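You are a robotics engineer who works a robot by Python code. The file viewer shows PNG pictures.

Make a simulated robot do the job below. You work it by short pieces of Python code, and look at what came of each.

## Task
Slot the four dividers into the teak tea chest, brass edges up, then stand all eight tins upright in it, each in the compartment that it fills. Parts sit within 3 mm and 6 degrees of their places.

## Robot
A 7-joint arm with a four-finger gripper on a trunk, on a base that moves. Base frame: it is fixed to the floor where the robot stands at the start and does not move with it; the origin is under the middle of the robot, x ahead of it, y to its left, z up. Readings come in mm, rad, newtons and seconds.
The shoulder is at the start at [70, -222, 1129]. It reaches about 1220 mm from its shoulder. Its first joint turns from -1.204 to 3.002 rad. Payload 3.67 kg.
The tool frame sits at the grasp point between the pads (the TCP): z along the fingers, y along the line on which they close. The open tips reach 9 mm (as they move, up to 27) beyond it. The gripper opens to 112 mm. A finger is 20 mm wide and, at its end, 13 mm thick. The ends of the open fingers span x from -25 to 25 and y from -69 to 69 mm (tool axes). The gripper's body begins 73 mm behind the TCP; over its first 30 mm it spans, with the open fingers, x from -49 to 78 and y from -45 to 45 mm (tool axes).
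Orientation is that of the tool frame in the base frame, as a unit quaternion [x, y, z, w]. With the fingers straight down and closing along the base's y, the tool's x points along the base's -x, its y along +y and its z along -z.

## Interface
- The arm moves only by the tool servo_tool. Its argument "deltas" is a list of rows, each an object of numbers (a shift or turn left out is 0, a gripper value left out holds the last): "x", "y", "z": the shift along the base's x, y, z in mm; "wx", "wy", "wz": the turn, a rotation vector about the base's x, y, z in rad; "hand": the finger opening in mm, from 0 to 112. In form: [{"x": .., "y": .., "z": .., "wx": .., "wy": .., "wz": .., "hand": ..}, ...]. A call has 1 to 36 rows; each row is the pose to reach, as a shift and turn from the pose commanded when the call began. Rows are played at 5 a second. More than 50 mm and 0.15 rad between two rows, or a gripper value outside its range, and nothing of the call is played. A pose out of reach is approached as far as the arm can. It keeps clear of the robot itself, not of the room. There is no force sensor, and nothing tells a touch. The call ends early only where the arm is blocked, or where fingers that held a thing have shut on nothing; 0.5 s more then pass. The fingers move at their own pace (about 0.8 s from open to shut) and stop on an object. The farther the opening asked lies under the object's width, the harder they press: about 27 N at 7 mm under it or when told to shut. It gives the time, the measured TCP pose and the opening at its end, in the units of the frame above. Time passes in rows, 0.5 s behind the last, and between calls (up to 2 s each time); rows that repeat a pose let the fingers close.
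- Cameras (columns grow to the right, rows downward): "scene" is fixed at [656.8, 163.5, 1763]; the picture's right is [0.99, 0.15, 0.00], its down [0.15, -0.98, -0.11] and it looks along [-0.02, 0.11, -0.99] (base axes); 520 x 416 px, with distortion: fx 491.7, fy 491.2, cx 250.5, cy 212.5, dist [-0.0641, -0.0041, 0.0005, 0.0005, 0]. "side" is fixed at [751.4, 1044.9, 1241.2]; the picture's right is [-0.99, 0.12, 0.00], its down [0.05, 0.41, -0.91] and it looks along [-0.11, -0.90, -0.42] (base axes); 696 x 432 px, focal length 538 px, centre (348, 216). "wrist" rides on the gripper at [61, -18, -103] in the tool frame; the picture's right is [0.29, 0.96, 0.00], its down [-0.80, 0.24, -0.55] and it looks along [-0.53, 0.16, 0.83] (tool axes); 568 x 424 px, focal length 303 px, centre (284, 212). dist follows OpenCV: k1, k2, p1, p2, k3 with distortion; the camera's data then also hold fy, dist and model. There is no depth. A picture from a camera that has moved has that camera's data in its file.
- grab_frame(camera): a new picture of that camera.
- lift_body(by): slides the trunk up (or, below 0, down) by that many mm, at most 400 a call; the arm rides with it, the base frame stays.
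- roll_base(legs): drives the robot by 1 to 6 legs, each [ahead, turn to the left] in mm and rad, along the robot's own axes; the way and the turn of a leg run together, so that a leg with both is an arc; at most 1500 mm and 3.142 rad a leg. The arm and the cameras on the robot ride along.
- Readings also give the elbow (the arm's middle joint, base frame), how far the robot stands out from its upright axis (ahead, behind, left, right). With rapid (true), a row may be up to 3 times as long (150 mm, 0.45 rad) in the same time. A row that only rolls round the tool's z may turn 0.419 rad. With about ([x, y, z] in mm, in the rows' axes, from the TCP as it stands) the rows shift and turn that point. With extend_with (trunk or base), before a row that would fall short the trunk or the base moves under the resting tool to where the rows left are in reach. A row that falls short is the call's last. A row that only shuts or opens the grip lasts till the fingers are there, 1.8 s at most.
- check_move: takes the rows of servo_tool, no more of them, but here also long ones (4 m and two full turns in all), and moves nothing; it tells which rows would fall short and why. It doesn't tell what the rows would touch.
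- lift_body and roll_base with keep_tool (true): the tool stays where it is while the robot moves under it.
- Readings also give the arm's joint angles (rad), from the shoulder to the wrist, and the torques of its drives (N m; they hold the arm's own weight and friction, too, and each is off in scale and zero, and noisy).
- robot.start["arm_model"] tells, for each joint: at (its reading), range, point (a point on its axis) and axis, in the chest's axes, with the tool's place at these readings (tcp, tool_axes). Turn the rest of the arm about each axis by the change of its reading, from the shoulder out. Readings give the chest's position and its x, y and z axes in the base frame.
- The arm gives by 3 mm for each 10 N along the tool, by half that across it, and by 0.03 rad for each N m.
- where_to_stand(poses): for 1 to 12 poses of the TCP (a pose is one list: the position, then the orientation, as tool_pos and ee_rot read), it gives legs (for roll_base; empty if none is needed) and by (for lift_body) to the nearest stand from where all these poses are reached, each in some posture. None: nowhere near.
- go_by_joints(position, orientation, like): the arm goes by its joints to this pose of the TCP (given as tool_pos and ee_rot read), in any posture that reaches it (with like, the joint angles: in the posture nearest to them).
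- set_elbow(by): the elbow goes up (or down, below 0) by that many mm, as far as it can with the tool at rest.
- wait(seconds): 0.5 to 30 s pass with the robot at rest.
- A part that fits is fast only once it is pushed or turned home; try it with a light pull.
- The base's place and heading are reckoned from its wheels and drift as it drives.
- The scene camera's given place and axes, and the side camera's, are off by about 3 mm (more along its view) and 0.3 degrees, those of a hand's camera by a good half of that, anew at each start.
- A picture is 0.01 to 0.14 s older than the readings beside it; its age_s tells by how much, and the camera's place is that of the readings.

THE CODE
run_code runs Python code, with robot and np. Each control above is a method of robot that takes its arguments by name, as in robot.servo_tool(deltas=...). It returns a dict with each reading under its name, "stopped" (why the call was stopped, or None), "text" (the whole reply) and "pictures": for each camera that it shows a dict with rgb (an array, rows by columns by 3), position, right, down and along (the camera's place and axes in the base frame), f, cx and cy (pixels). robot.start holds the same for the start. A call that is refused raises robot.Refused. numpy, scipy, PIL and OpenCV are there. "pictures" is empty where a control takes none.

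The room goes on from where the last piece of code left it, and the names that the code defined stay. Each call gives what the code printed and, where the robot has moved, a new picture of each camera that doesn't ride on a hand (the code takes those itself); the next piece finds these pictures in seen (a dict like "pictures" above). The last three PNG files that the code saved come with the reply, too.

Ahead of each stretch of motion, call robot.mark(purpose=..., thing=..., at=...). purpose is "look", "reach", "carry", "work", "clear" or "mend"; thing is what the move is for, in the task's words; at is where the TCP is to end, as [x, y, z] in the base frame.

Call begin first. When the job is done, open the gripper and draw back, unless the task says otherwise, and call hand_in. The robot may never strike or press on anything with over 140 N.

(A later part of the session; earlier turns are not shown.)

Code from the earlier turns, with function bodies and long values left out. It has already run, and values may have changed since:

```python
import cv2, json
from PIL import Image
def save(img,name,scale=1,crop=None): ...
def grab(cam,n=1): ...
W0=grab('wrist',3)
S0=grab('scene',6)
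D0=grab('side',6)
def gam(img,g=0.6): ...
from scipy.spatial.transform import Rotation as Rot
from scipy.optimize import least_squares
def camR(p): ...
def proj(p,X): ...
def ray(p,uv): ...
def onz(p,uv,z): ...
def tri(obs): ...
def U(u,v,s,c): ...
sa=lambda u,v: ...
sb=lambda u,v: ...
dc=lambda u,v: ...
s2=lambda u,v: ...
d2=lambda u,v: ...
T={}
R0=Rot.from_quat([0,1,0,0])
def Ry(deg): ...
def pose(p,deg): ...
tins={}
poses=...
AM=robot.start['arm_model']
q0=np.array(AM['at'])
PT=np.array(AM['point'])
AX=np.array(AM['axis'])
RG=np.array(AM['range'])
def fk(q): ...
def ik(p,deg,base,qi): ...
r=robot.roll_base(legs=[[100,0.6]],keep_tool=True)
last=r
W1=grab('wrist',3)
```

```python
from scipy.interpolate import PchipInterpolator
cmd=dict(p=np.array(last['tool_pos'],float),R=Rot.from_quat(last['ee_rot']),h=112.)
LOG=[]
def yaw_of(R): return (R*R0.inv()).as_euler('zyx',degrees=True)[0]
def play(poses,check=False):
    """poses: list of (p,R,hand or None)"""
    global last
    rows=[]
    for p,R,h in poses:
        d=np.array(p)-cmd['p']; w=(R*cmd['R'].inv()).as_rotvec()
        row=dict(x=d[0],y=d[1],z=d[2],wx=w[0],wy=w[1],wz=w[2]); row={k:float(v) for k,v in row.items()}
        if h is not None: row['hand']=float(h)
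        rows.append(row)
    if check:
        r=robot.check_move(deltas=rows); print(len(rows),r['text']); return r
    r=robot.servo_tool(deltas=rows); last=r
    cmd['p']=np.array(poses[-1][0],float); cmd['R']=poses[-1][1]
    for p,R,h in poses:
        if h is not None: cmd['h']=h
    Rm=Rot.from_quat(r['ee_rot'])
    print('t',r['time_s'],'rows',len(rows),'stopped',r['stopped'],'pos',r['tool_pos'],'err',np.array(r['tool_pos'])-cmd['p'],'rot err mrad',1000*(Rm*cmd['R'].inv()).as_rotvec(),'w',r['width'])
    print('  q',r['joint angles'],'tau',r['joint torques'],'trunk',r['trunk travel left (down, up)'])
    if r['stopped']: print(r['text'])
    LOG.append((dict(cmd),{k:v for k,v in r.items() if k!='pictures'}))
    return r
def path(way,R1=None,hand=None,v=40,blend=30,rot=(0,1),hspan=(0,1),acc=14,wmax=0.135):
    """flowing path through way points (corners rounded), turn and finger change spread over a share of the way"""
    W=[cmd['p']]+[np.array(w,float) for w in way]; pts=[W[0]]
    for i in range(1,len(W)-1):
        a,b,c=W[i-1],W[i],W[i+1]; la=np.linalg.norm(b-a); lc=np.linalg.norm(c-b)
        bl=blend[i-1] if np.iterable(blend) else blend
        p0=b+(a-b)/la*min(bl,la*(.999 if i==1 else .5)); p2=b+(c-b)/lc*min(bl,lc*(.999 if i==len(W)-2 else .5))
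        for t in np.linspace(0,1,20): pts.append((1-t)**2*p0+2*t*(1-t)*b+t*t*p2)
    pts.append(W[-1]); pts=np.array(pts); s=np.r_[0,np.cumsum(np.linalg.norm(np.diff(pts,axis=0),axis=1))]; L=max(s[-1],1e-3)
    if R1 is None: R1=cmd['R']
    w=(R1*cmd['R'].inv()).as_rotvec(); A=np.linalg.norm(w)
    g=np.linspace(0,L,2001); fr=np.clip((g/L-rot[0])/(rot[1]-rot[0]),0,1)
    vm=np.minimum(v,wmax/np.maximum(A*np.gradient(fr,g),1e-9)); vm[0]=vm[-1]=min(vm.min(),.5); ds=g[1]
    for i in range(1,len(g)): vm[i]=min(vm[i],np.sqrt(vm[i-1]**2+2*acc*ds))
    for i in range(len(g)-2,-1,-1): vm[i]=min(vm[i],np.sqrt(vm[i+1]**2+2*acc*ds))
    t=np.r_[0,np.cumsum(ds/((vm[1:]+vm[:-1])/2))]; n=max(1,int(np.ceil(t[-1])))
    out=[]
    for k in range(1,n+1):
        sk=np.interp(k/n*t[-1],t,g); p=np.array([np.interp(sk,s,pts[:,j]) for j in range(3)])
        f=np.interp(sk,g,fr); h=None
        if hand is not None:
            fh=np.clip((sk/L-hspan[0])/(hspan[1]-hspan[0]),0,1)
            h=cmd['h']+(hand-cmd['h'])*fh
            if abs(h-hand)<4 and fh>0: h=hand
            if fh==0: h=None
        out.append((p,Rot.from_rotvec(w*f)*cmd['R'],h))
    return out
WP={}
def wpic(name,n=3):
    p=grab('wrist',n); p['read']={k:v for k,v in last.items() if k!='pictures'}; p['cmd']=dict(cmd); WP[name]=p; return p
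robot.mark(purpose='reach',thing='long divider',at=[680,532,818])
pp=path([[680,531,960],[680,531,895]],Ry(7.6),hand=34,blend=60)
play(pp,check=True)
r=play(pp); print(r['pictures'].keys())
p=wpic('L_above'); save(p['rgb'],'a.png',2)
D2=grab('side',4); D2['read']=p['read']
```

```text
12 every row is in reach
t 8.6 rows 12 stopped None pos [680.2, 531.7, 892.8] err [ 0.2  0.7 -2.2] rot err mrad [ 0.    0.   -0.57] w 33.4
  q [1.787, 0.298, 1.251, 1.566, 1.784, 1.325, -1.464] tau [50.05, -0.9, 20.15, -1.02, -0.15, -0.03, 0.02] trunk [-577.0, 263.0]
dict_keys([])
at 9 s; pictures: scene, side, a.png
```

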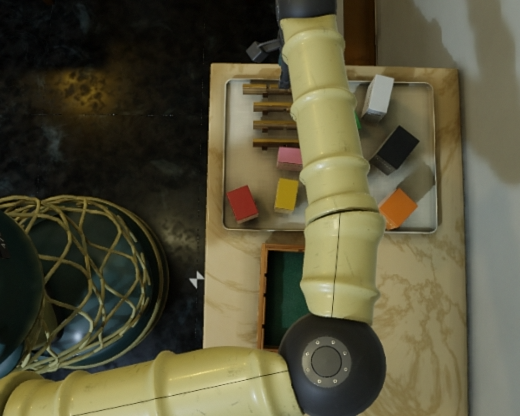

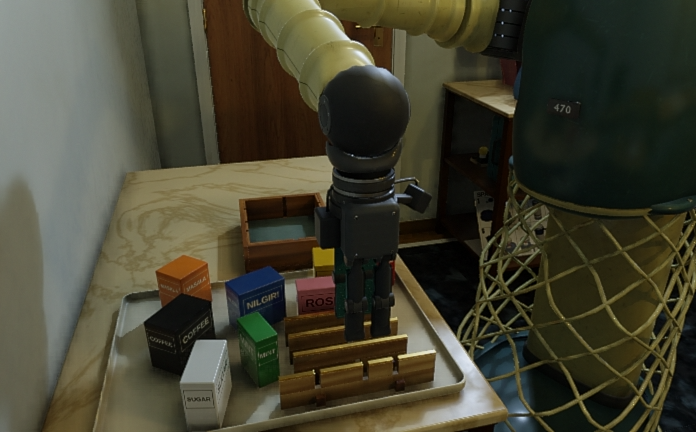

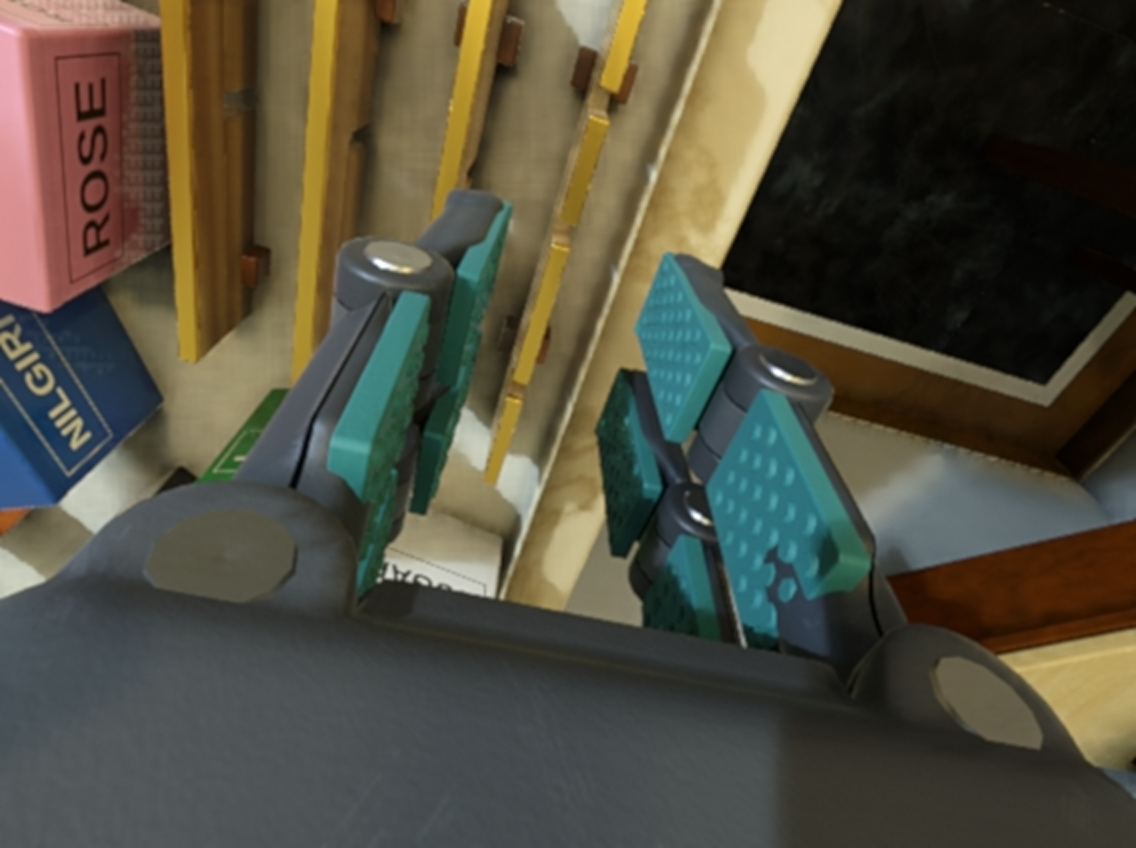

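```python
p=WP['L_above']
def toolcam(p):
    R=Rot.from_quat(p['read']['ee_rot']).as_matrix(); t=np.array(p['read']['tool_pos'])
    return R.T@(p['position']-t), camR(p)@R
for q in (W0,W1,p):
    a,b=toolcam(q); print(a, np.round(b,4).tolist())
save(gam(p['flt'],.8),'a.png',6,(180,80,400,300))
save(gam(W0['flt'],.8),'b.png',4,(0,60,300,300))
save(gam(D2['flt'],.6),'c.png',7,(290,230,450,420))
```

```text
[  60.5   -17.09 -103.43] [[0.2883, 0.9575, 0.0027], [-0.7971, 0.2415, -0.5535], [-0.5306, 0.1574, 0.8329]]
[  60.91  -17.64 -102.88] [[0.2879, 0.9577, -0.0009], [-0.7959, 0.2388, -0.5564], [-0.5326, 0.1609, 0.8309]]
[  58.86  -17.8  -105.  ] [[0.2883, 0.9575, 0.001], [-0.7961, 0.2403, -0.5555], [-0.5321, 0.1594, 0.8315]]
at 9 s; pictures: a.png, b.png, c.png
```

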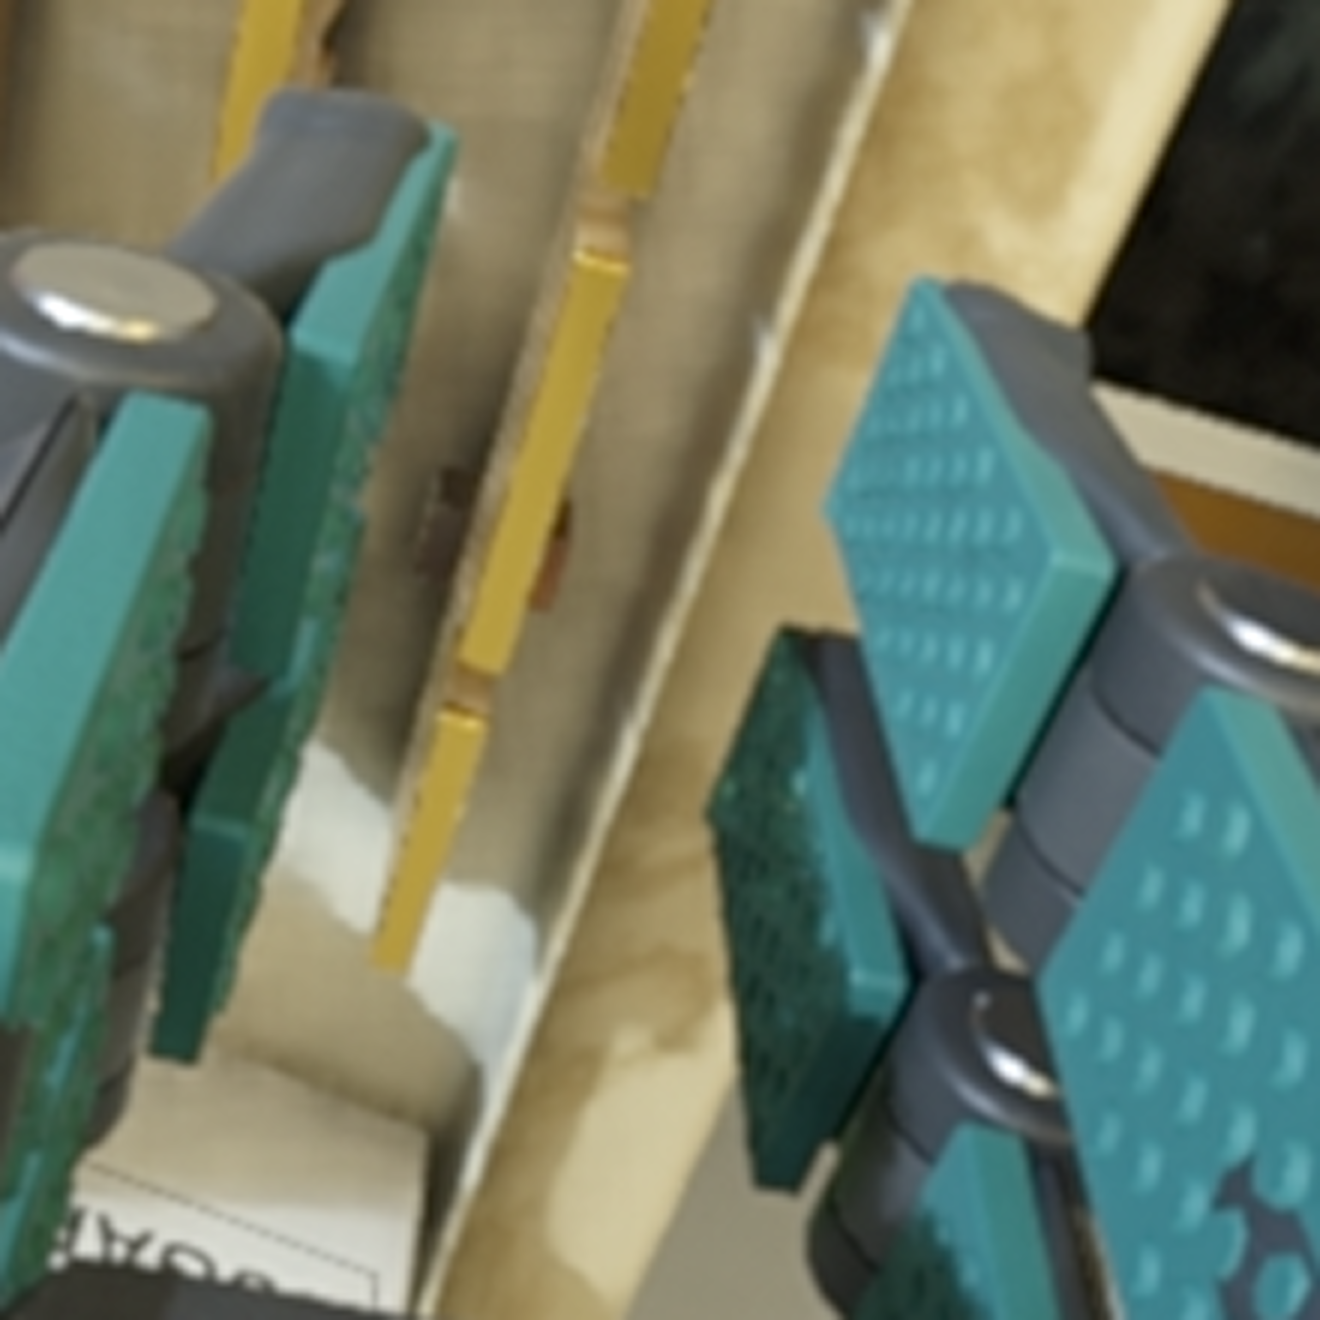

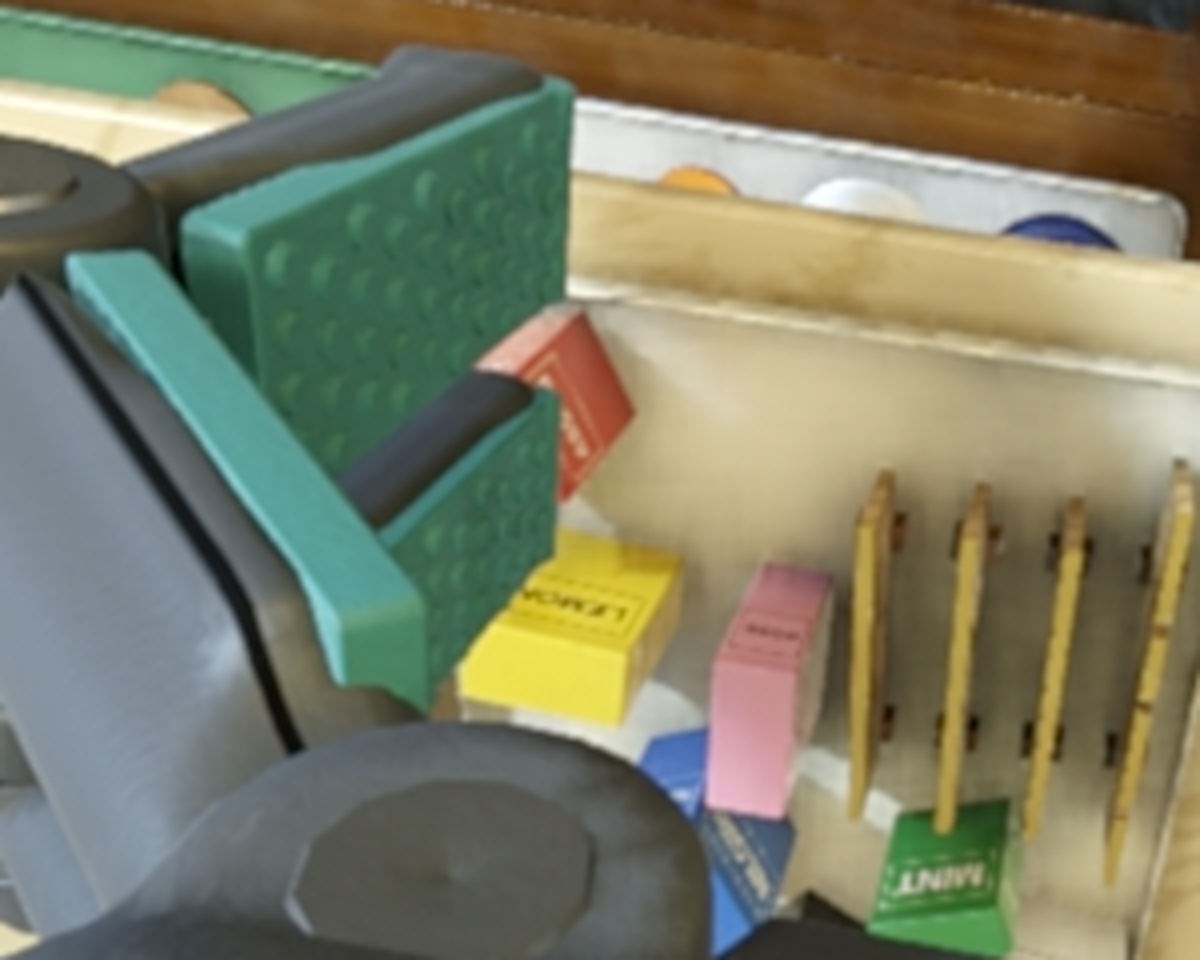

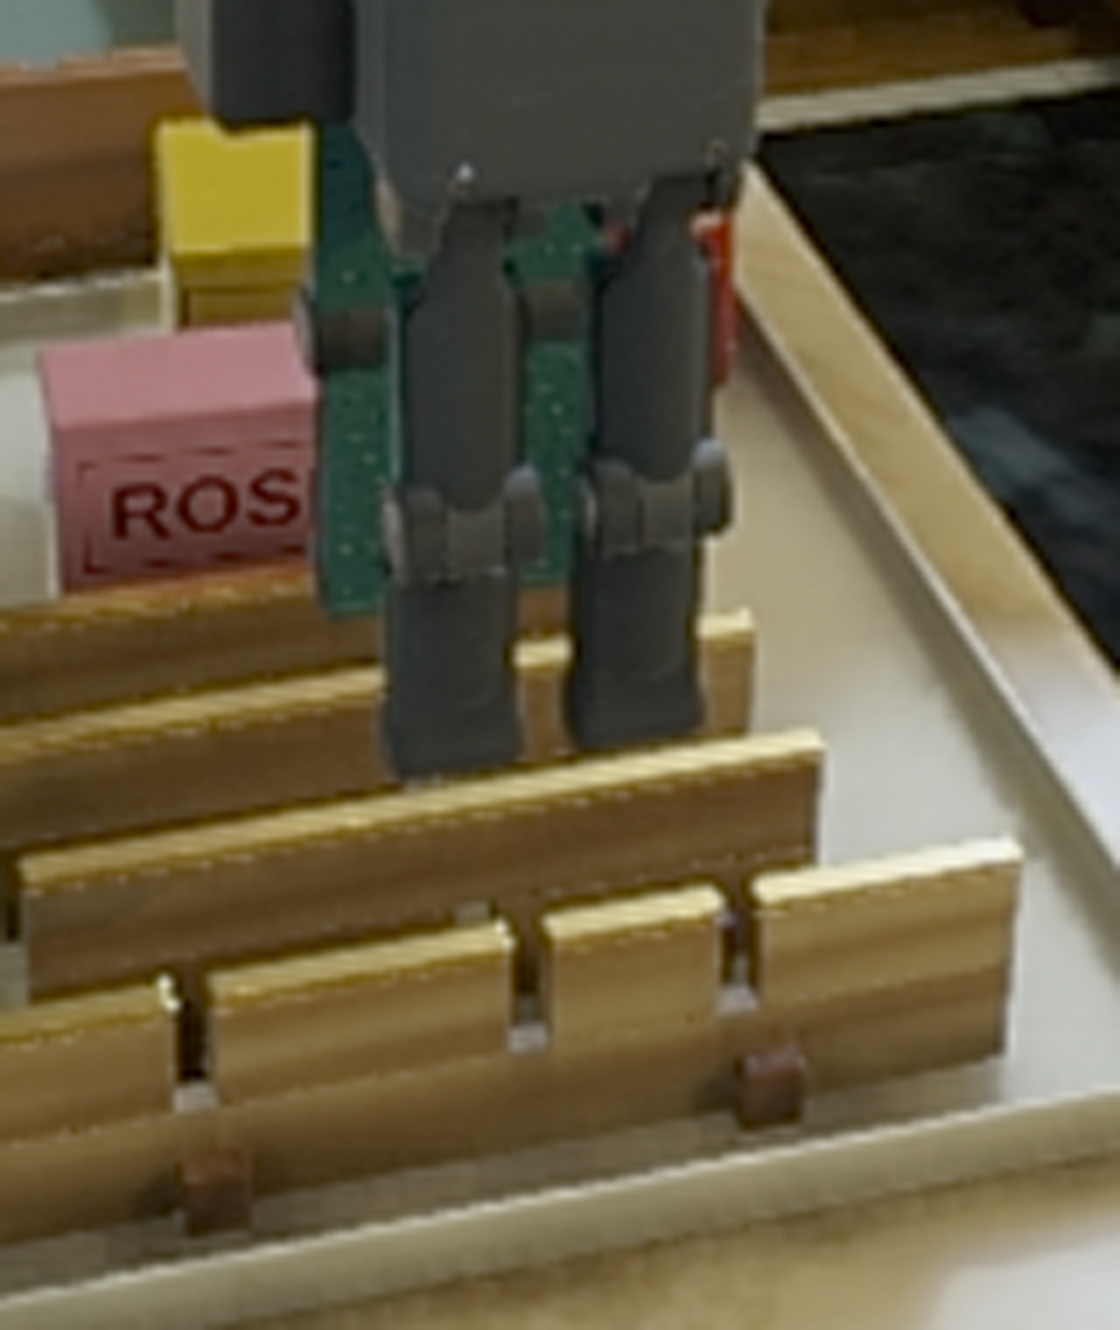

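```python
HC=np.array([60.8,-17.7,-103.1]); HR=camR(dict(right=[0.2882,0.9576,0.0005],down=[-0.7964,0.2400,-0.5552],along=[-0.5318,0.1596,0.8317]))
def toolpose(p):
    R=camR(p).T@HR; return p['position']-R@HC, R
def showtp(p):
    t,R=toolpose(p); print('tool from cam',t,'err',t-p['cmd']['p'],'rot err',1000*(Rot.from_matrix(R)*p['cmd']['R'].inv()).as_rotvec())
showtp(WP['L_above'])
for i in range(3):
    q=wpic('L_above2',1); showtp(q)
q=wpic('L_above2',4)
g=lambda p:cv2.cvtColor(p['flt'].astype(np.float32),cv2.COLOR_RGB2GRAY)
print(cv2.phaseCorrelate(g(WP['L_above'])[0:100,0:380],g(q)[0:100,0:380]))
HCAM=dict(position=HC,right=HR[0],down=HR[1],along=HR[2],f=303.1,cx=284.,cy=212.)
def ony(p,uv,y):
    d=ray(p,uv); o=np.array(p['position']); return o+d*(y-o[1])/d[1]
wa=lambda u,v:U(u,v,6,(180,80)); wb=lambda u,v:U(u,v,4,(0,60))
for uv in [(915,275),(824,513),(782,628),(706,815),(1052,548),(918,838),(853,978),(757,1187)]: print(ony(HCAM,wa(*uv),17))
for uv in [(577,85),(566,300),(560,393),(554,555),(245,235)]: print(ony(HCAM,wb(*uv),-56))
for uv in [(854,333),(807,411),(784,448),(749,508),(986,477),(908,561)]: print(ony(HCAM,np.array(uv)/2,56))
save(gam(W0['flt'],.8),'b.png',6,(360,150,540,340))
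```

```text
tool from cam [682.19 531.83 894.72] err [ 2.19  0.83 -0.28] rot err [-0.27 -0.51 -0.46]
tool from cam [682.19 531.83 894.72] err [ 2.19  0.83 -0.28] rot err [-0.27 -0.51 -0.46]
tool from cam [682.19 531.83 894.72] err [ 2.19  0.83 -0.28] rot err [-0.27 -0.51 -0.46]
tool from cam [682.19 531.83 894.72] err [ 2.19  0.83 -0.28] rot err [-0.27 -0.51 -0.46]
((-9.843410961707377e-05, -0.003948437248709524), 0.99466106514136)
[24.02 17.   37.29]
[ 3.31 17.   36.4 ]
[-7.44 17.   35.26]
[-28.36  17.    35.95]
[ 25.67  17.   -13.95]
[  6.09  17.   -14.56]
[ -4.9   17.   -14.85]
[-23.4   17.   -15.51]
[ 28.89 -56.     3.32]
[ 10.15 -56.     2.85]
[  1.01 -56.     2.31]
[-17.55 -56.     2.43]
[ 29.9  -56.   -40.99]
[25.41 56.   14.15]
[ 5.24 56.   13.8 ]
[-5.72 56.   13.87]
[-24.8   56.    13.11]
[ 25.51  56.   -34.43]
[  6.81  56.   -33.76]
at 9 s; pictures: b.png
```

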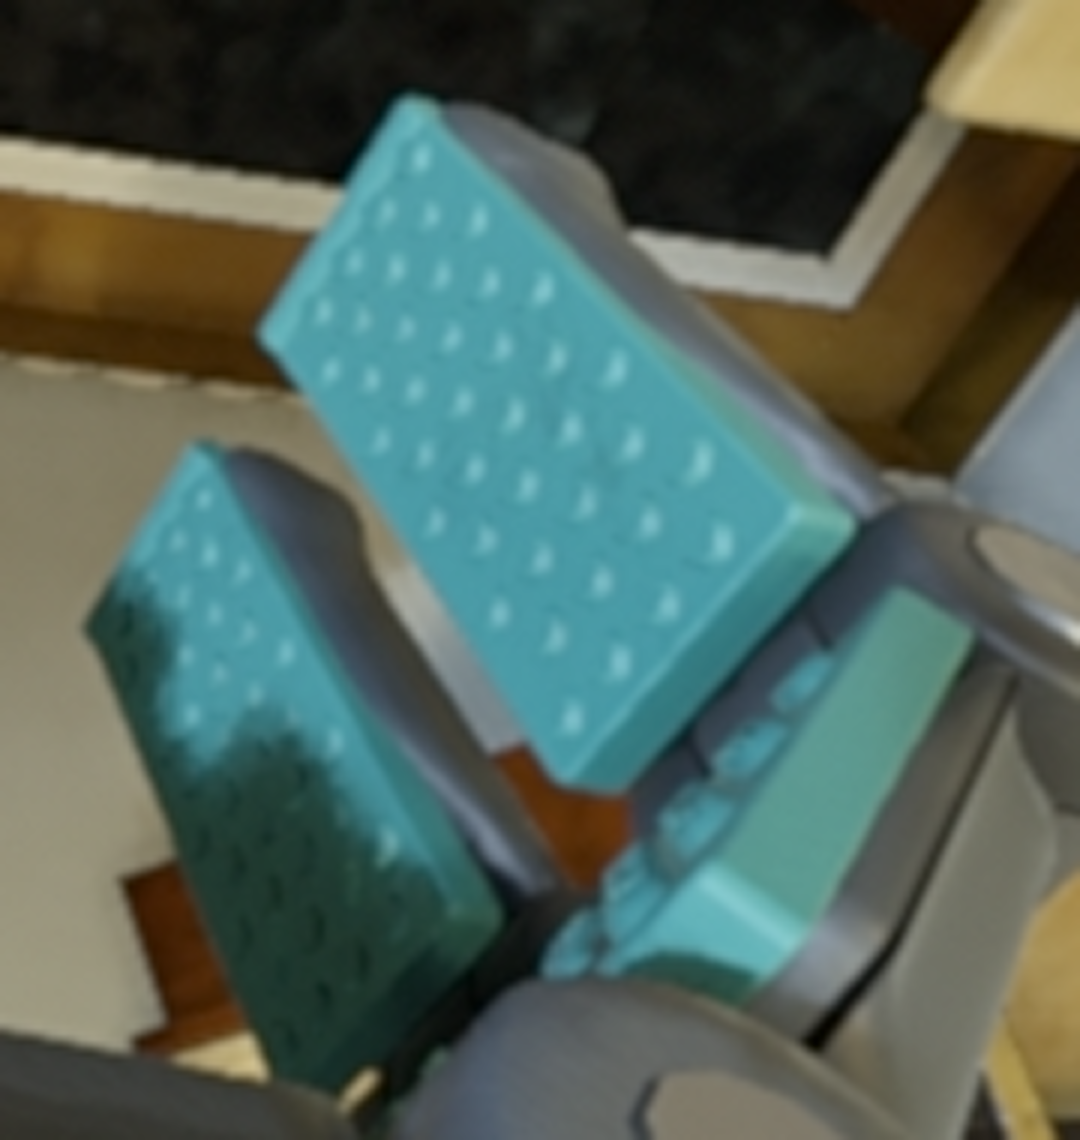

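```python
wc=lambda u,v:U(u,v,6,(360,150))
def corr(p,d,extra=None):
    """camera p shifted by d[:3] and turned by d[3:] (mrad), in p's parent frame"""
    R=camR(p)@Rot.from_rotvec(np.array(d[3:6])*1e-3).as_matrix().T
    q={k:v for k,v in p.items()}; q.update(position=p['position']+np.array(d[:3]),right=R[0],down=R[1],along=R[2]); return q
# (opening index, side, x code, tip?), pixel
PADS=[((1,1,2,1),wa(916,272)),((1,1,1,1),wa(824,513)),((1,1,-1,1),wa(782,626)),((1,1,-2,1),wa(706,815)),((1,1,2,0),wa(1052,548)),((1,1,1,0),wa(918,840)),((1,1,-1,0),wa(853,978)),((1,1,-2,0),wa(757,1187)),
((1,-1,2,1),wa(458,128)),((1,-1,-2,0),wa(196,1066)),((1,-1,2,0),wa(350,360)),((1,-1,-1,0),wa(243,830)),
((0,-1,2,1),wb(577,80)),((0,-1,1,1),wb(566,300)),((0,-1,-1,1),wb(560,391)),((0,-1,-2,1),wb(554,555)),((0,-1,2,0),wb(245,233)),
((0,1,2,1),wc(402,90)),((0,1,1,1),wc(257,335)),((0,1,-1,1),wc(193,440)),((0,1,-2,1),wc(83,628)),((0,1,2,0),wc(795,505)),((0,1,1,0),wc(557,780)),((0,1,-1,0),wc(452,912))]
def padres(x):
    c=corr(HCAM,x[:6]); tip=x[6:8]; Lp,xi,xo,off,w1=x[8:13]; out=[]
    for (k,s,xc,t),uv in PADS:
        X=[np.sign(xc)*(xi if abs(xc)==1 else xo), s*([56,w1/2][k]+off), tip[k]-(0 if t else Lp)]
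        out+=list((proj(c,X)-uv)/0.5)
    return np.r_[out,x[:3]/2,x[3:6]/3,(tip[0]-9)/.7,(xo-25)/.5,off/.7,(w1-33.7)/.4]
s=least_squares(padres,np.r_[np.zeros(6),9,27,46,5,25,0,34]); print(s.x, np.sqrt(np.diag(np.linalg.inv(s.jac.T@s.jac)))); print(s.fun*.5)
padx=s.x.copy(); HE=s.x[:6].copy()
def wcam(p,he=None,pose_=None):
    c=corr(HCAM,HE if he is None else he); t,R=toolpose(p) if pose_ is None else pose_
    q=dict(p); q.update(position=t+R@c['position'],right=R@c['right'],down=R@c['down'],along=R@c['along']); return q
c=wcam(WP['L_above'])
for z in (807,809,811):
  print(z)
  for uv in [(604,188),(652,200),(578,255),(628,266),(466,662),(503,672),(447,708),(487,718),(372,963),(405,972)]: print(onz(c,wa(*uv),z))
```

```text
[-2.31  2.55 -4.07  0.67 13.77  2.01  9.5  28.29 47.11  5.23 25.16  1.57 34.27] [0.33 0.22 0.84 1.41 1.69 1.01 0.66 0.7  0.28 0.07 0.14 0.26 0.35]
[ 1.38  0.4   1.38 -0.53  1.18 -0.94  1.45 -0.7  -0.44 -0.58 -1.11  0.09 -0.64 -0.68 -1.87  1.44 -3.3  -0.25 -0.1   1.89  1.68 -1.7   1.33  0.31 -1.31  1.33
 -0.8  -1.39 -0.32 -0.21 -0.54 -0.94  1.46  0.8   0.04  0.83  0.77 -1.05  0.5  -0.4   0.15 -0.69 -0.15 -0.18 -0.38  1.47 -0.58  0.54 -0.58  0.64 -1.02  0.11
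  2.29  0.33  0.36  0.16  1.12  0.71]
807
[673.14 528.46 807.  ]
[672.2  533.58 807.  ]
[680.72 528.76 807.  ]
[679.61 534.14 807.  ]
[731.92 536.05 807.  ]
[731.37 540.69 807.  ]
[738.94 536.28 807.  ]
[738.25 541.34 807.  ]
[780.57 541.49 807.  ]
[780.21 546.13 807.  ]
809
[672.66 528.26 809.  ]
[671.73 533.33 809.  ]
[680.16 528.56 809.  ]
[679.06 533.88 809.  ]
[730.84 535.77 809.  ]
[730.29 540.37 809.  ]
[737.78 536.   809.  ]
[737.1  541.01 809.  ]
[778.99 541.16 809.  ]
[778.63 545.75 809.  ]
811
[672.18 528.06 811.  ]
[671.26 533.08 811.  ]
[679.6  528.36 811.  ]
[678.51 533.63 811.  ]
[729.75 535.49 811.  ]
[729.21 540.04 811.  ]
[736.62 535.72 811.  ]
[735.95 540.68 811.  ]
[777.4  540.83 811.  ]
[777.04 545.37 811.  ]
at 9 s; pictures: none, as the robot has not moved
```

```python
def padres(x):
    c=corr(HCAM,x[:6]); tip=x[6:8]; Lp,xi,xo,off,w1=x[8:13]; tl=x[13:15]; out=[]
    for (k,s,xc,t),uv in PADS:
        X=[np.sign(xc)*(xi if abs(xc)==1 else xo), s*([56,w1/2][k]+off+(tl[k] if t else 0)), tip[k]-(0 if t else Lp)]
        out+=list((proj(c,X)-uv)/0.5)
    return np.r_[out,x[:3]/2,x[3:6]/3,(tip[0]-9)/.7,(xo-25)/.5,off/1.,(w1-33.7)/1.]
s=least_squares(padres,np.r_[np.zeros(6),9,27,46,5,25,0,34,0,0],loss='soft_l1'); print(s.x, np.sqrt(np.diag(np.linalg.inv(s.jac.T@s.jac)))); print(s.fun*.5)
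```

```text
[-1.77  2.62 -1.07  0.4   0.21  1.06  9.12 26.85 44.25  5.19 24.85  1.74 34.24 -1.6  -1.52] [0.66 0.31 1.34 1.93 2.52 1.4  0.69 0.79 0.6  0.11 0.28 0.62 0.85 0.22 0.19]
[ 0.23  0.27 -0.   -0.33 -0.34 -0.5  -0.16 -0.24  0.74  0.16 -0.13  0.17  0.19 -0.78 -1.09  0.65 -0.71  0.68 -0.77  0.69  0.53 -1.7   0.45 -0.28 -0.65  1.88
  0.   -0.63  0.54  0.72  0.45 -0.18 -0.17  0.01  0.32  1.47  0.57 -0.44  0.04  0.28 -0.55 -0.25  0.13 -0.08 -0.07  0.35 -0.38 -0.99 -0.44  0.66 -0.27  0.07
  0.04  0.18  0.08 -0.15  0.87  0.27]
at 9 s; pictures: none, as the robot has not moved
```

```python
padx=s.x.copy(); HE=s.x[:6].copy(); HEcov=np.linalg.inv(s.jac.T@s.jac)[:6,:6]; HE0=HE.copy()
c=wcam(WP['L_above'])
for z in (807,809):
  print(z)
  P=np.array([onz(c,wa(*uv),z) for uv in [(604,188),(652,200),(578,255),(628,266),(466,662),(503,672),(447,708),(487,718),(372,963),(405,972)]])
  print((P[::2]+P[1::2])/2, np.linalg.norm(P[::2]-P[1::2],axis=1))
save(gam(p['flt'],.8),'a.png',4,(0,0,340,300))
from scipy.ndimage import map_coordinates, gaussian_filter
def overlay(p,segs,name,scale=3,crop=None,g_=.7,pts=None):
    img=gam(p['flt'],g_); 
    if crop is None: crop=(0,0,img.shape[1],img.shape[0])
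    img=cv2.resize(img[crop[1]:crop[3],crop[0]:crop[2]],None,fx=scale,fy=scale,interpolation=cv2.INTER_CUBIC)
    for sg in segs:
        a,b=sg[:2]; col=sg[2] if len(sg)>2 else (255,0,255)
        X=np.linspace(a,b,8)
        if ((X-p['position'])@p['along']).min()<10: continue
        uv=(proj(p,X)-crop[:2])*scale-.5
        cv2.polylines(img,[np.round(uv*16).astype(np.int32)],False,col,1,cv2.LINE_AA,4)
    if pts is not None:
        for uv in pts: cv2.circle(img,tuple(np.round(((np.array(uv)-crop[:2])*scale-.5)*16).astype(int)),24,(0,255,255),-1,cv2.LINE_AA,4)
    Image.fromarray(img).save(name)
```

```text
807
[[674.13 531.19 807.  ]
 [681.56 531.64 807.  ]
 [732.83 538.63 807.  ]
 [739.78 539.09 807.  ]
 [781.72 544.2  807.  ]] [5.14 5.43 4.64 5.07 4.64]
809
[[673.62 530.96 809.  ]
 [680.98 531.4  809.  ]
 [731.71 538.32 809.  ]
 [738.59 538.78 809.  ]
 [780.09 543.83 809.  ]] [5.09 5.37 4.59 5.02 4.59]
at 9 s; pictures: a.png
```

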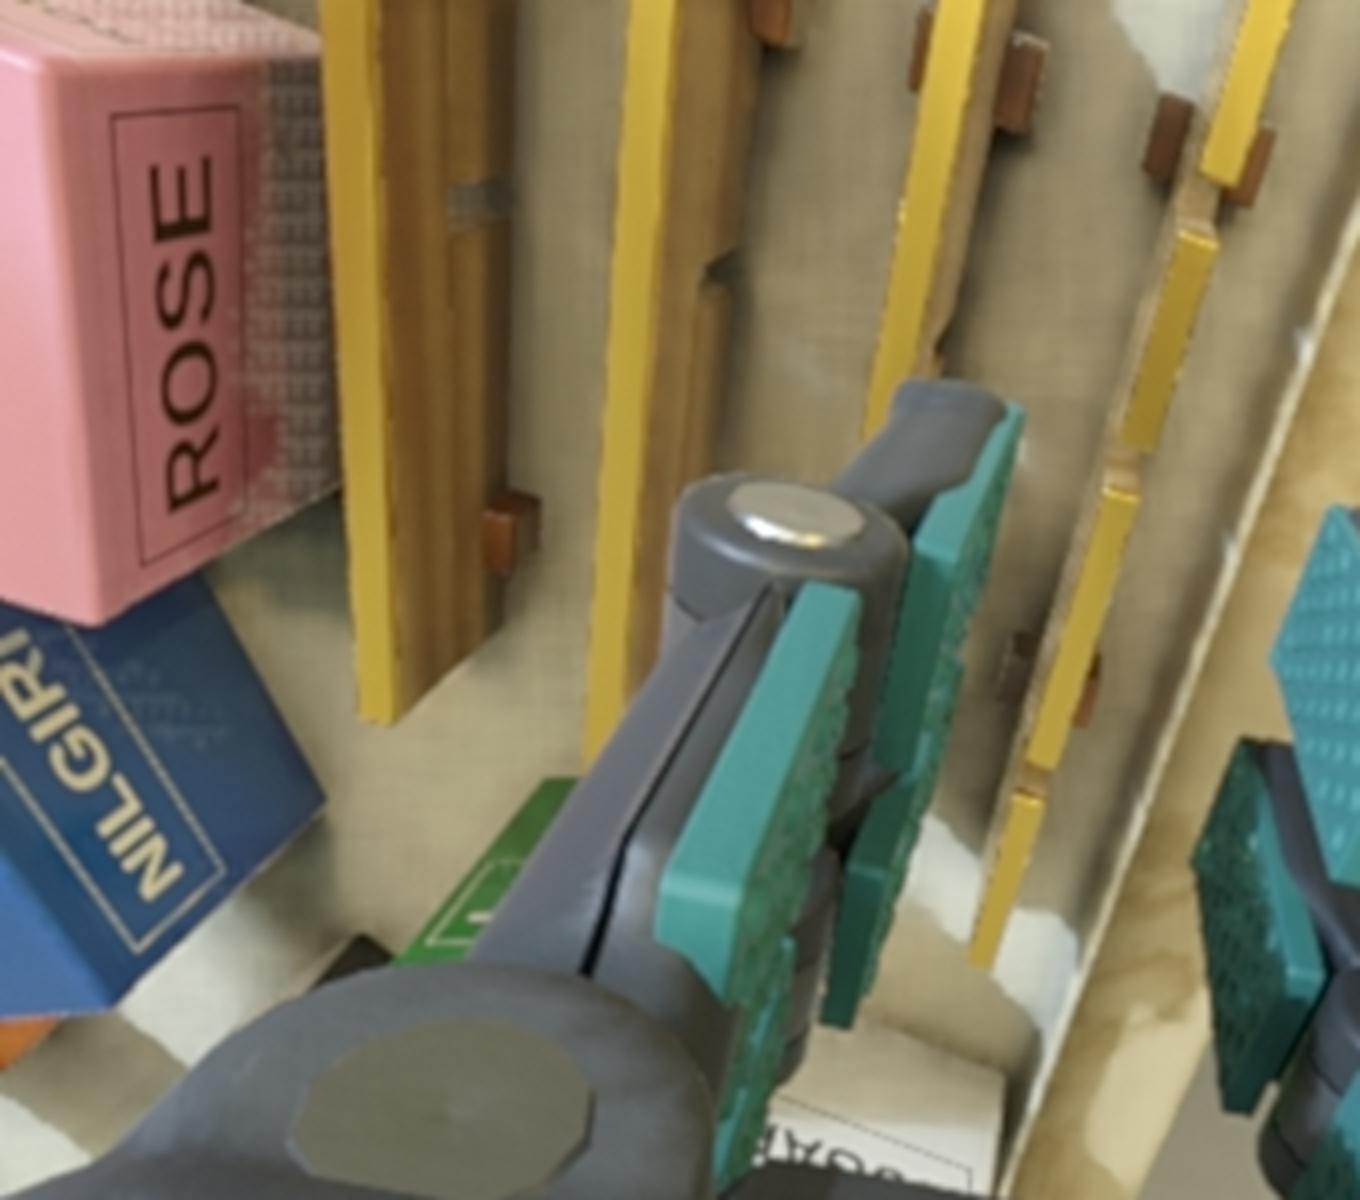

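```python
robot.mark(purpose='reach',thing='long divider',at=[682.3,531.2,817])
r=play(path([[682.3,531.2,817]],Ry(7.3),hand=24,v=25,acc=10,hspan=(0,.5)))
p=wpic('L_pre'); showtp(p); save(gam(p['flt'],.8),'a.png',2)
D3=grab('side',4); save(gam(D3['flt'],.6),'c.png',6,(270,270,450,420))
```

```text
t 10.2 rows 6 stopped None pos [684.8, 530.3, 818.5] err [ 2.5 -0.9  1.5] rot err mrad [ 0.   -0.    4.66] w 23.6
  q [1.705, 0.29, 1.211, 1.552, 1.712, 1.257, -1.457] tau [49.89, -0.71, 18.79, -0.64, -0.08, 0.01, -0.04] trunk [-577.0, 263.0]
tool from cam [684.69 529.09 818.08] err [ 2.39 -2.11  1.08] rot err [-1.89  1.31  5.18]
at 10 s; pictures: scene, side, a.png, c.png
```

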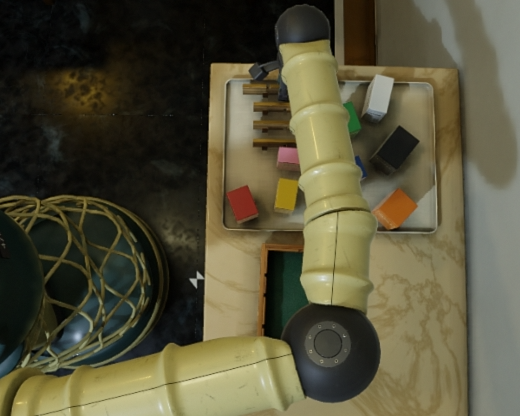

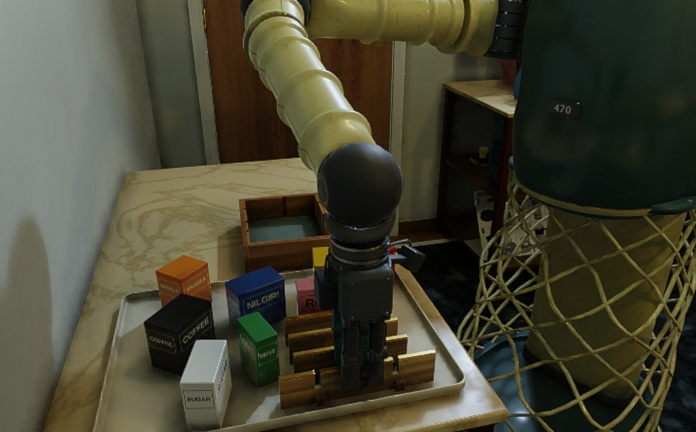

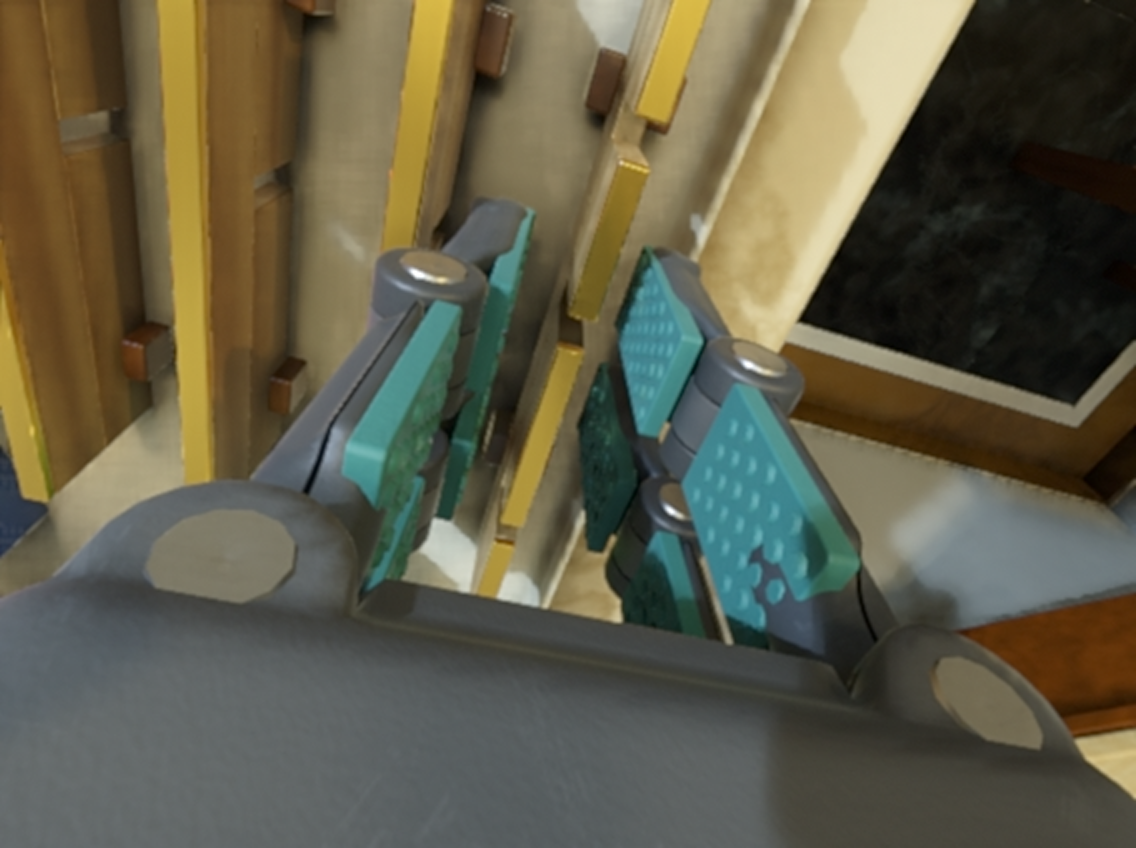

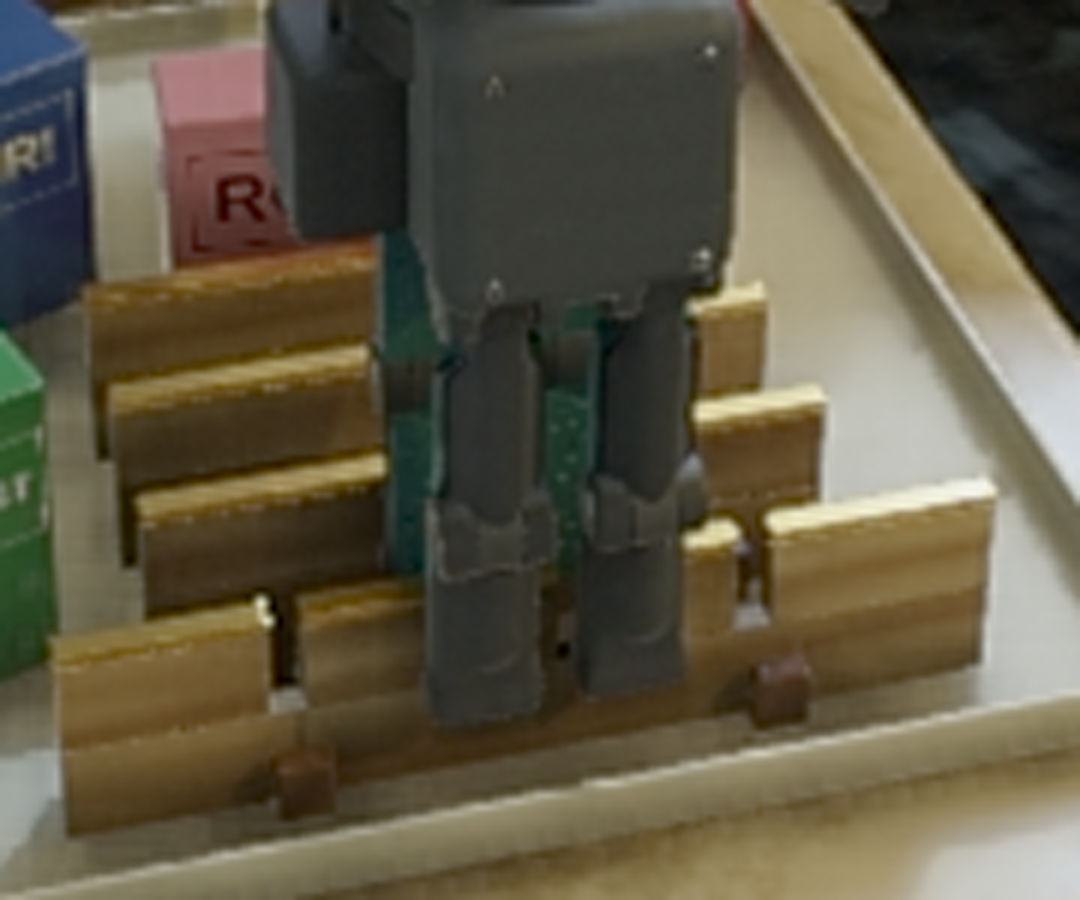

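```python
from scipy.spatial import cKDTree
M={}; SG={}
def setp(k,v,s): M[k]=float(v); SG[k]=(float(v),s)
for k,v,s in [('t',5,.5),('H',46,2),('LL',193.5,1),('LS',148,1.5),('nw',7.4,1),('n1',-45.5,1.5),('n2',-7.1,1.5),('n3',52,1.5),('ns',-7.5,2),('nd',23.5,2)]: setp(k,v,s)
def setpose(o,x,y,z,yaw,sp=4,sy=2,st=1e-3):
    for k,v,s in [('x',x,sp),('y',y,sp),('z',z,sp),('a',yaw,sy),('r',0,st),('p',0,st)]: setp(o+'.'+k,v,s)
setpose('L',684.5,531.9,808.5,7.3); SG['L.r']=(0,1)
for i in (1,2,3):
    c=(T[f's{i} left']+T[f's{i} right'])/2; setpose(f's{i}',c[0]+4.5,c[1]-2.7,808.5,7.6); SG[f's{i}.r']=(0,1)
setp('TH',76,3)
for k,t in tins.items():
    setpose(k,t['c'][0]+4.5,t['c'][1]-2.7,834.5,t['ang']); setp(k+'.L',t['L'],1.5); setp(k+'.W',t['W'],1.5)
def opose(m,o):
    a,p_,r_=np.radians([m[o+'.a'],m[o+'.p'],m[o+'.r']]); ca,sa_,cp,sp,cr,sr=np.cos(a),np.sin(a),np.cos(p_),np.sin(p_),np.cos(r_),np.sin(r_)
    return np.array([m[o+'.x'],m[o+'.y'],m[o+'.z']]), np.array([[ca*cp,ca*sp*sr-sa_*cr,ca*sp*cr+sa_*sr],[sa_*cp,sa_*sp*sr+ca*cr,sa_*sp*cr-ca*sr],[-sp,cp*sr,cp*cr]])
def prism(prof,t):
    E=[]; n=len(prof)
    for i in range(n):
        (x0,z0),(x1,z1)=prof[i],prof[(i+1)%n]
        E+=[[(x0,-t/2,z0),(x1,-t/2,z1)],[(x0,t/2,z0),(x1,t/2,z1)],[(x0,-t/2,z0),(x0,t/2,z0)]]
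    return E
def shape(m,o):
    """edges and boxes in the object's frame (origin: middle of its top)"""
    o=o.split('@')[0]; t=m['t']; H=m['H']; w=m['nw']/2; nd=m['nd']
    if o=='L':
        L=m['LL']/2; prof=[(-L,-H),(-L,0)]; B=[((-L,-t/2,-H),(L,t/2,-nd))]; x=-L
        for k in ('n1','n2','n3'):
            prof+=[(m[k]-w,0),(m[k]-w,-nd),(m[k]+w,-nd),(m[k]+w,0)]; B.append(((x,-t/2,-H),(m[k]-w,t/2,0))); x=m[k]+w
        prof+=[(L,0),(L,-H)]; B.append(((x,-t/2,-H),(L,t/2,0))); return prism(prof,t),B
    if o in ('s1','s2','s3'):
        L=m['LS']/2; n=m['ns']
        prof=[(-L,-H),(-L,0),(L,0),(L,-H),(n+w,-H),(n+w,-H+nd),(n-w,-H+nd),(n-w,-H)]
        return prism(prof,t),[((-L,-t/2,-H),(n-w,t/2,0)),((n+w,-t/2,-H),(L,t/2,0)),((-L,-t/2,-H+nd),(L,t/2,0))]
    if o=='C': return chest_shape(m)
    L=m[o+'.L']/2; W=m[o+'.W']; H=m['TH']
    return prism([(-L,-H),(-L,0),(L,0),(L,-H)],W),[((-L,-W/2,-H),(L,W/2,0))]
def wedges(m,o):
    t,R=opose(m,o); return np.array(shape(m,o)[0])@R.T+t
def occluded(cam,X,t,R,B,eps=.12):
    o=(cam-t)@R; d=(X-cam)@R; d=np.where(abs(d)<1e-9,1e-9,d); occ=np.zeros(len(X),bool)
    for lo,hi in B:
        a=(np.array(lo)+eps-o)/d; b=(np.array(hi)-eps-o)/d
        t0=np.minimum(a,b).max(1); t1=np.maximum(a,b).min(1); occ|=(t0<t1)&(t0<1)&(t1>0)
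    return occ
def tipz(w): return 27-55+np.sqrt(55**2-(w/2-15.3)**2)
def gripmask(w):
    c=corr(HCAM,HE); m=np.zeros((424,568),np.uint8)
    cv2.fillPoly(m,[(np.array([(0,590),(60,565),(110,505),(200,475),(300,485),(350,530),(365,578),(840,660),(870,625),(950,622),(1030,670),(1075,750),(1136,800),(1136,848),(0,848)])/2).astype(np.int32)],1)
    tz=tipz(w)
    for s in (-1,1):
        for xs in ((4.5,25.5),(-25.5,-4.5)):
            jy,jz=w/2+10,tz-50
            circ=[(jy+9.5*np.cos(a),jz+9.5*np.sin(a)) for a in np.linspace(0,6.28,12)]
            for prof,e in (([(w/2,tz),(w/2+13,tz),(w/2+15,tz-45),(w/2+1,tz-45)],0),(circ,1.5),([(w/2+2,tz-55),(w/2+17,tz-55),(24,-75),(6,-80)],0)):
                X=np.array([(x,s*y,z) for x in (xs[0]-e,xs[1]+e) for y,z in prof])
                cv2.fillConvexPoly(m,cv2.convexHull(np.round(proj(c,X)).astype(np.int32)),1)
    return cv2.dilate(m,np.ones((9,9),np.uint8))>0
IM={}
def addim(name,p,objs,kind='wrist',mask=None,cam=None,sp=1.0,sr=2.0):
    IM[name]=dict(p=p,objs=list(objs),kind=kind,cam=cam or name,obs={},sm=np.stack([gaussian_filter(255*(p['flt'][...,i]/255)**.8,.5) for i in range(3)],-1))
    if kind=='wrist':
        IM[name]['tp']=toolpose(p); IM[name]['mask']=gripmask(p['read']['width'])
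    else: IM[name]['mask']=np.zeros(p['rgb'].shape[:2],bool) if mask is None else mask
    c=cam or name
    if c+'.0' not in M:
        for i in range(6): setp(f'{c}.{i}',0,(sp if i<3 else sr) if kind=='wrist' else (6 if i<3 else 8))
for i in range(6): setp(f'he.{i}',HE0[i],[.7,.35,1.3,2,2.5,1.5][i])
def tool_of(m,name):
    d=np.array([m[f'{name}.{i}'] for i in range(6)]); t,R=IM[name]['tp']; return t+d[:3],Rot.from_rotvec(d[3:]*1e-3).as_matrix()@R
def camof(m,name):
    I=IM[name]
    if I['kind']=='wrist': return wcam(I['p'],[m[f'he.{i}'] for i in range(6)],tool_of(m,name))
    return corr(I['p'],[m[f"{I['cam']}.{i}"] for i in range(6)])
def measure(name,rad=3,minsep=2.6,thr=5,step=4):
    I=IM[name]; c=camof(M,name); h,w=I['mask'].shape; S=[]
    for o in I['objs']:
        for j,(a,b) in enumerate(wedges(M,o)):
            n=int(np.linalg.norm(b-a)/.4)+2; f=np.linspace(0,1,n); S.append((o,j,f,a+np.outer(f,b-a)))
    X=np.concatenate([s[3] for s in S]); vis=(X-c['position'])@c['along']>20
    for o in I['objs']: vis&=~occluded(c['position'],X,*opose(M,o),shape(M,o)[1])
    uv=proj(c,X); vis&=(uv[:,0]>3)&(uv[:,0]<w-3)&(uv[:,1]>3)&(uv[:,1]<h-3)
    ii=np.clip(uv,0,[w-1,h-1]).astype(int); vis&=~I['mask'][ii[:,1],ii[:,0]]
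    eid=np.concatenate([np.full(len(s[2]),k) for k,s in enumerate(S)]); 
    tan=np.concatenate([np.gradient(uv[eid==k],axis=0) for k in range(len(S))]); tan/=np.linalg.norm(tan,axis=1)[:,None]+1e-12
    vi=np.where(vis)[0]; I['obs']={}; I['vis']=uv[vi]
    if not len(vi): return
    tree=cKDTree(uv[vi]); obs={}
    for k,(o,j,f,_) in enumerate(S):
        idx=np.where(eid==k)[0]; lastp=None
        if (o.split('@')[0],j) in SKIP: continue
        for n_,i in enumerate(idx):
            if not vis[i] or min(np.linalg.norm(uv[i]-uv[idx[0]]),np.linalg.norm(uv[i]-uv[idx[-1]]))<1.4: continue
            if lastp is not None and np.linalg.norm(uv[i]-lastp)<step: continue
            nb=vi[tree.query_ball_point(uv[i],2*rad+1)]; nb=nb[(eid[nb]!=k)&(abs(tan[nb]@tan[i])>.8)]
            nr=np.array([-tan[i,1],tan[i,0]]); dd=(uv[nb]-uv[i]); dd=dd[abs(dd@tan[i])<1.]@nr
            if len(dd) and abs(dd).min()<minsep: continue
            lo=max([-rad]+[x/2 for x in dd if x<0]); hi=min([rad]+[x/2 for x in dd if x>0]); lastp=uv[i]
            sN=np.arange(lo-.75,hi+.76,.25); G=uv[i]+sN[:,None,None]*nr+np.array([-1.2,0,1.2])[None,:,None]*tan[i]-.5
            prof=np.stack([map_coordinates(I['sm'][...,ch],[G[...,1],G[...,0]],order=1,mode='nearest').mean(1) for ch in range(3)],-1)
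            gr=np.linalg.norm(prof[4:]-prof[:-4],axis=1); sc=sN[2:-2]; m_=int(np.argmax(gr))
            if m_==0 or m_==len(gr)-1 or gr[m_]<thr: continue
            wg=np.clip(gr-.75*gr[m_],0,None)*(abs(sc-sc[m_])<1.6); off=(wg*sc).sum()/wg.sum()
            obs.setdefault(o,[]).append((j,f[n_],*(uv[i]+off*nr),*nr,min(1,gr[m_]/20)))
    I['obs']={o:np.array(v) for o,v in obs.items()}
SKIP=set(); TIES=[]
def resid(m,names,only=None):
    out=[]; E={}
    for n in names:
        c=camof(m,n)
        for o,A in IM[n]['obs'].items():
            if only is not None and o not in only: continue
            if o not in E: E[o]=wedges(m,o)
            e=E[o][A[:,0].astype(int)]; X=e[:,0]+A[:,1:2]*(e[:,1]-e[:,0])
            out.append(((proj(c,X)-A[:,2:4])*A[:,4:6]).sum(1)*A[:,6])
    return np.concatenate(out)
def keys(*pre): return [k for k in M if any(k==p_ or k.startswith(p_+'.') for p_ in pre) and SG[k][1]>2e-3]
SD={}
def fit(names,free,sig=.7,rob=.5,only=None,quiet=False):
    def f(x):
        m=dict(M); m.update(zip(free,x)); r=resid(m,names,only)
        r=np.sign(r)*rob*np.sqrt(np.log1p((r/rob)**2))/sig
        return np.r_[r,[(m[k]-SG[k][0])/SG[k][1] for k in free],[t(m) for t in TIES]]
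    x0=np.array([M[k] for k in free])
    s=least_squares(lambda d:f(x0+d-1),np.ones(len(x0)),diff_step=1e-4,max_nfev=25,x_scale='jac'); M.update(zip(free,x0+s.x-1))
    SD.update(zip(free,np.sqrt(np.diag(np.linalg.inv(s.jac.T@s.jac))))); r=resid(M,names,only)
    if not quiet: print('n',len(r),'median |r| px',round(float(np.median(abs(r))),3))
def show(*pre):
    for p_ in pre: print(p_,' '.join(f"{k.split('.')[-1]}={M[k]:.2f}({SD.get(k,0):.2f})" for k in keys(p_)))
def ov(name,fn,scale=2,crop=None,g_=.7,dots=True):
    I=IM[name]; img=gam(I['p']['flt'],g_)
    if crop is None: crop=(0,0,img.shape[1],img.shape[0])
    img=cv2.resize(img[crop[1]:crop[3],crop[0]:crop[2]],None,fx=scale,fy=scale,interpolation=cv2.INTER_CUBIC)
    q=((I['vis']-crop[:2])*scale).astype(int); q=q[(q[:,0]>=0)&(q[:,1]>=0)&(q[:,0]<img.shape[1])&(q[:,1]<img.shape[0])]; img[q[:,1],q[:,0]]=(255,0,255)
    if dots:
        for A in I['obs'].values():
            for uv in A[:,2:4]: cv2.circle(img,tuple(int(v) for v in np.round(((uv-crop[:2])*scale-.5)*16)),16,(0,255,255),-1,cv2.LINE_AA,4)
    Image.fromarray(img).save(fn)
DIV=['L','s1','s2','s3']; TIN=list(tins)
addim('L_above',WP['L_above2'],DIV+TIN); addim('L_pre',WP['L_pre'],DIV+TIN)
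addim('S0',S0,DIV+TIN,'fixed',cam='scene'); addim('D0',D0,DIV+TIN,'fixed',cam='side')
M['scene.0']=4.5-2.3; M['scene.1']=-2.7; M['side.0']=4.5+2.3; M['side.1']=-2.7
import time; t0=time.time()
for n in IM: measure(n,4)
print(time.time()-t0)
ov('L_above','a.png'); ov('L_pre','b.png'); ov('S0','c.png',5,(200,60,460,250))
```

```text
0.9562880992889404
at 10 s; pictures: a.png, b.png, c.png
```

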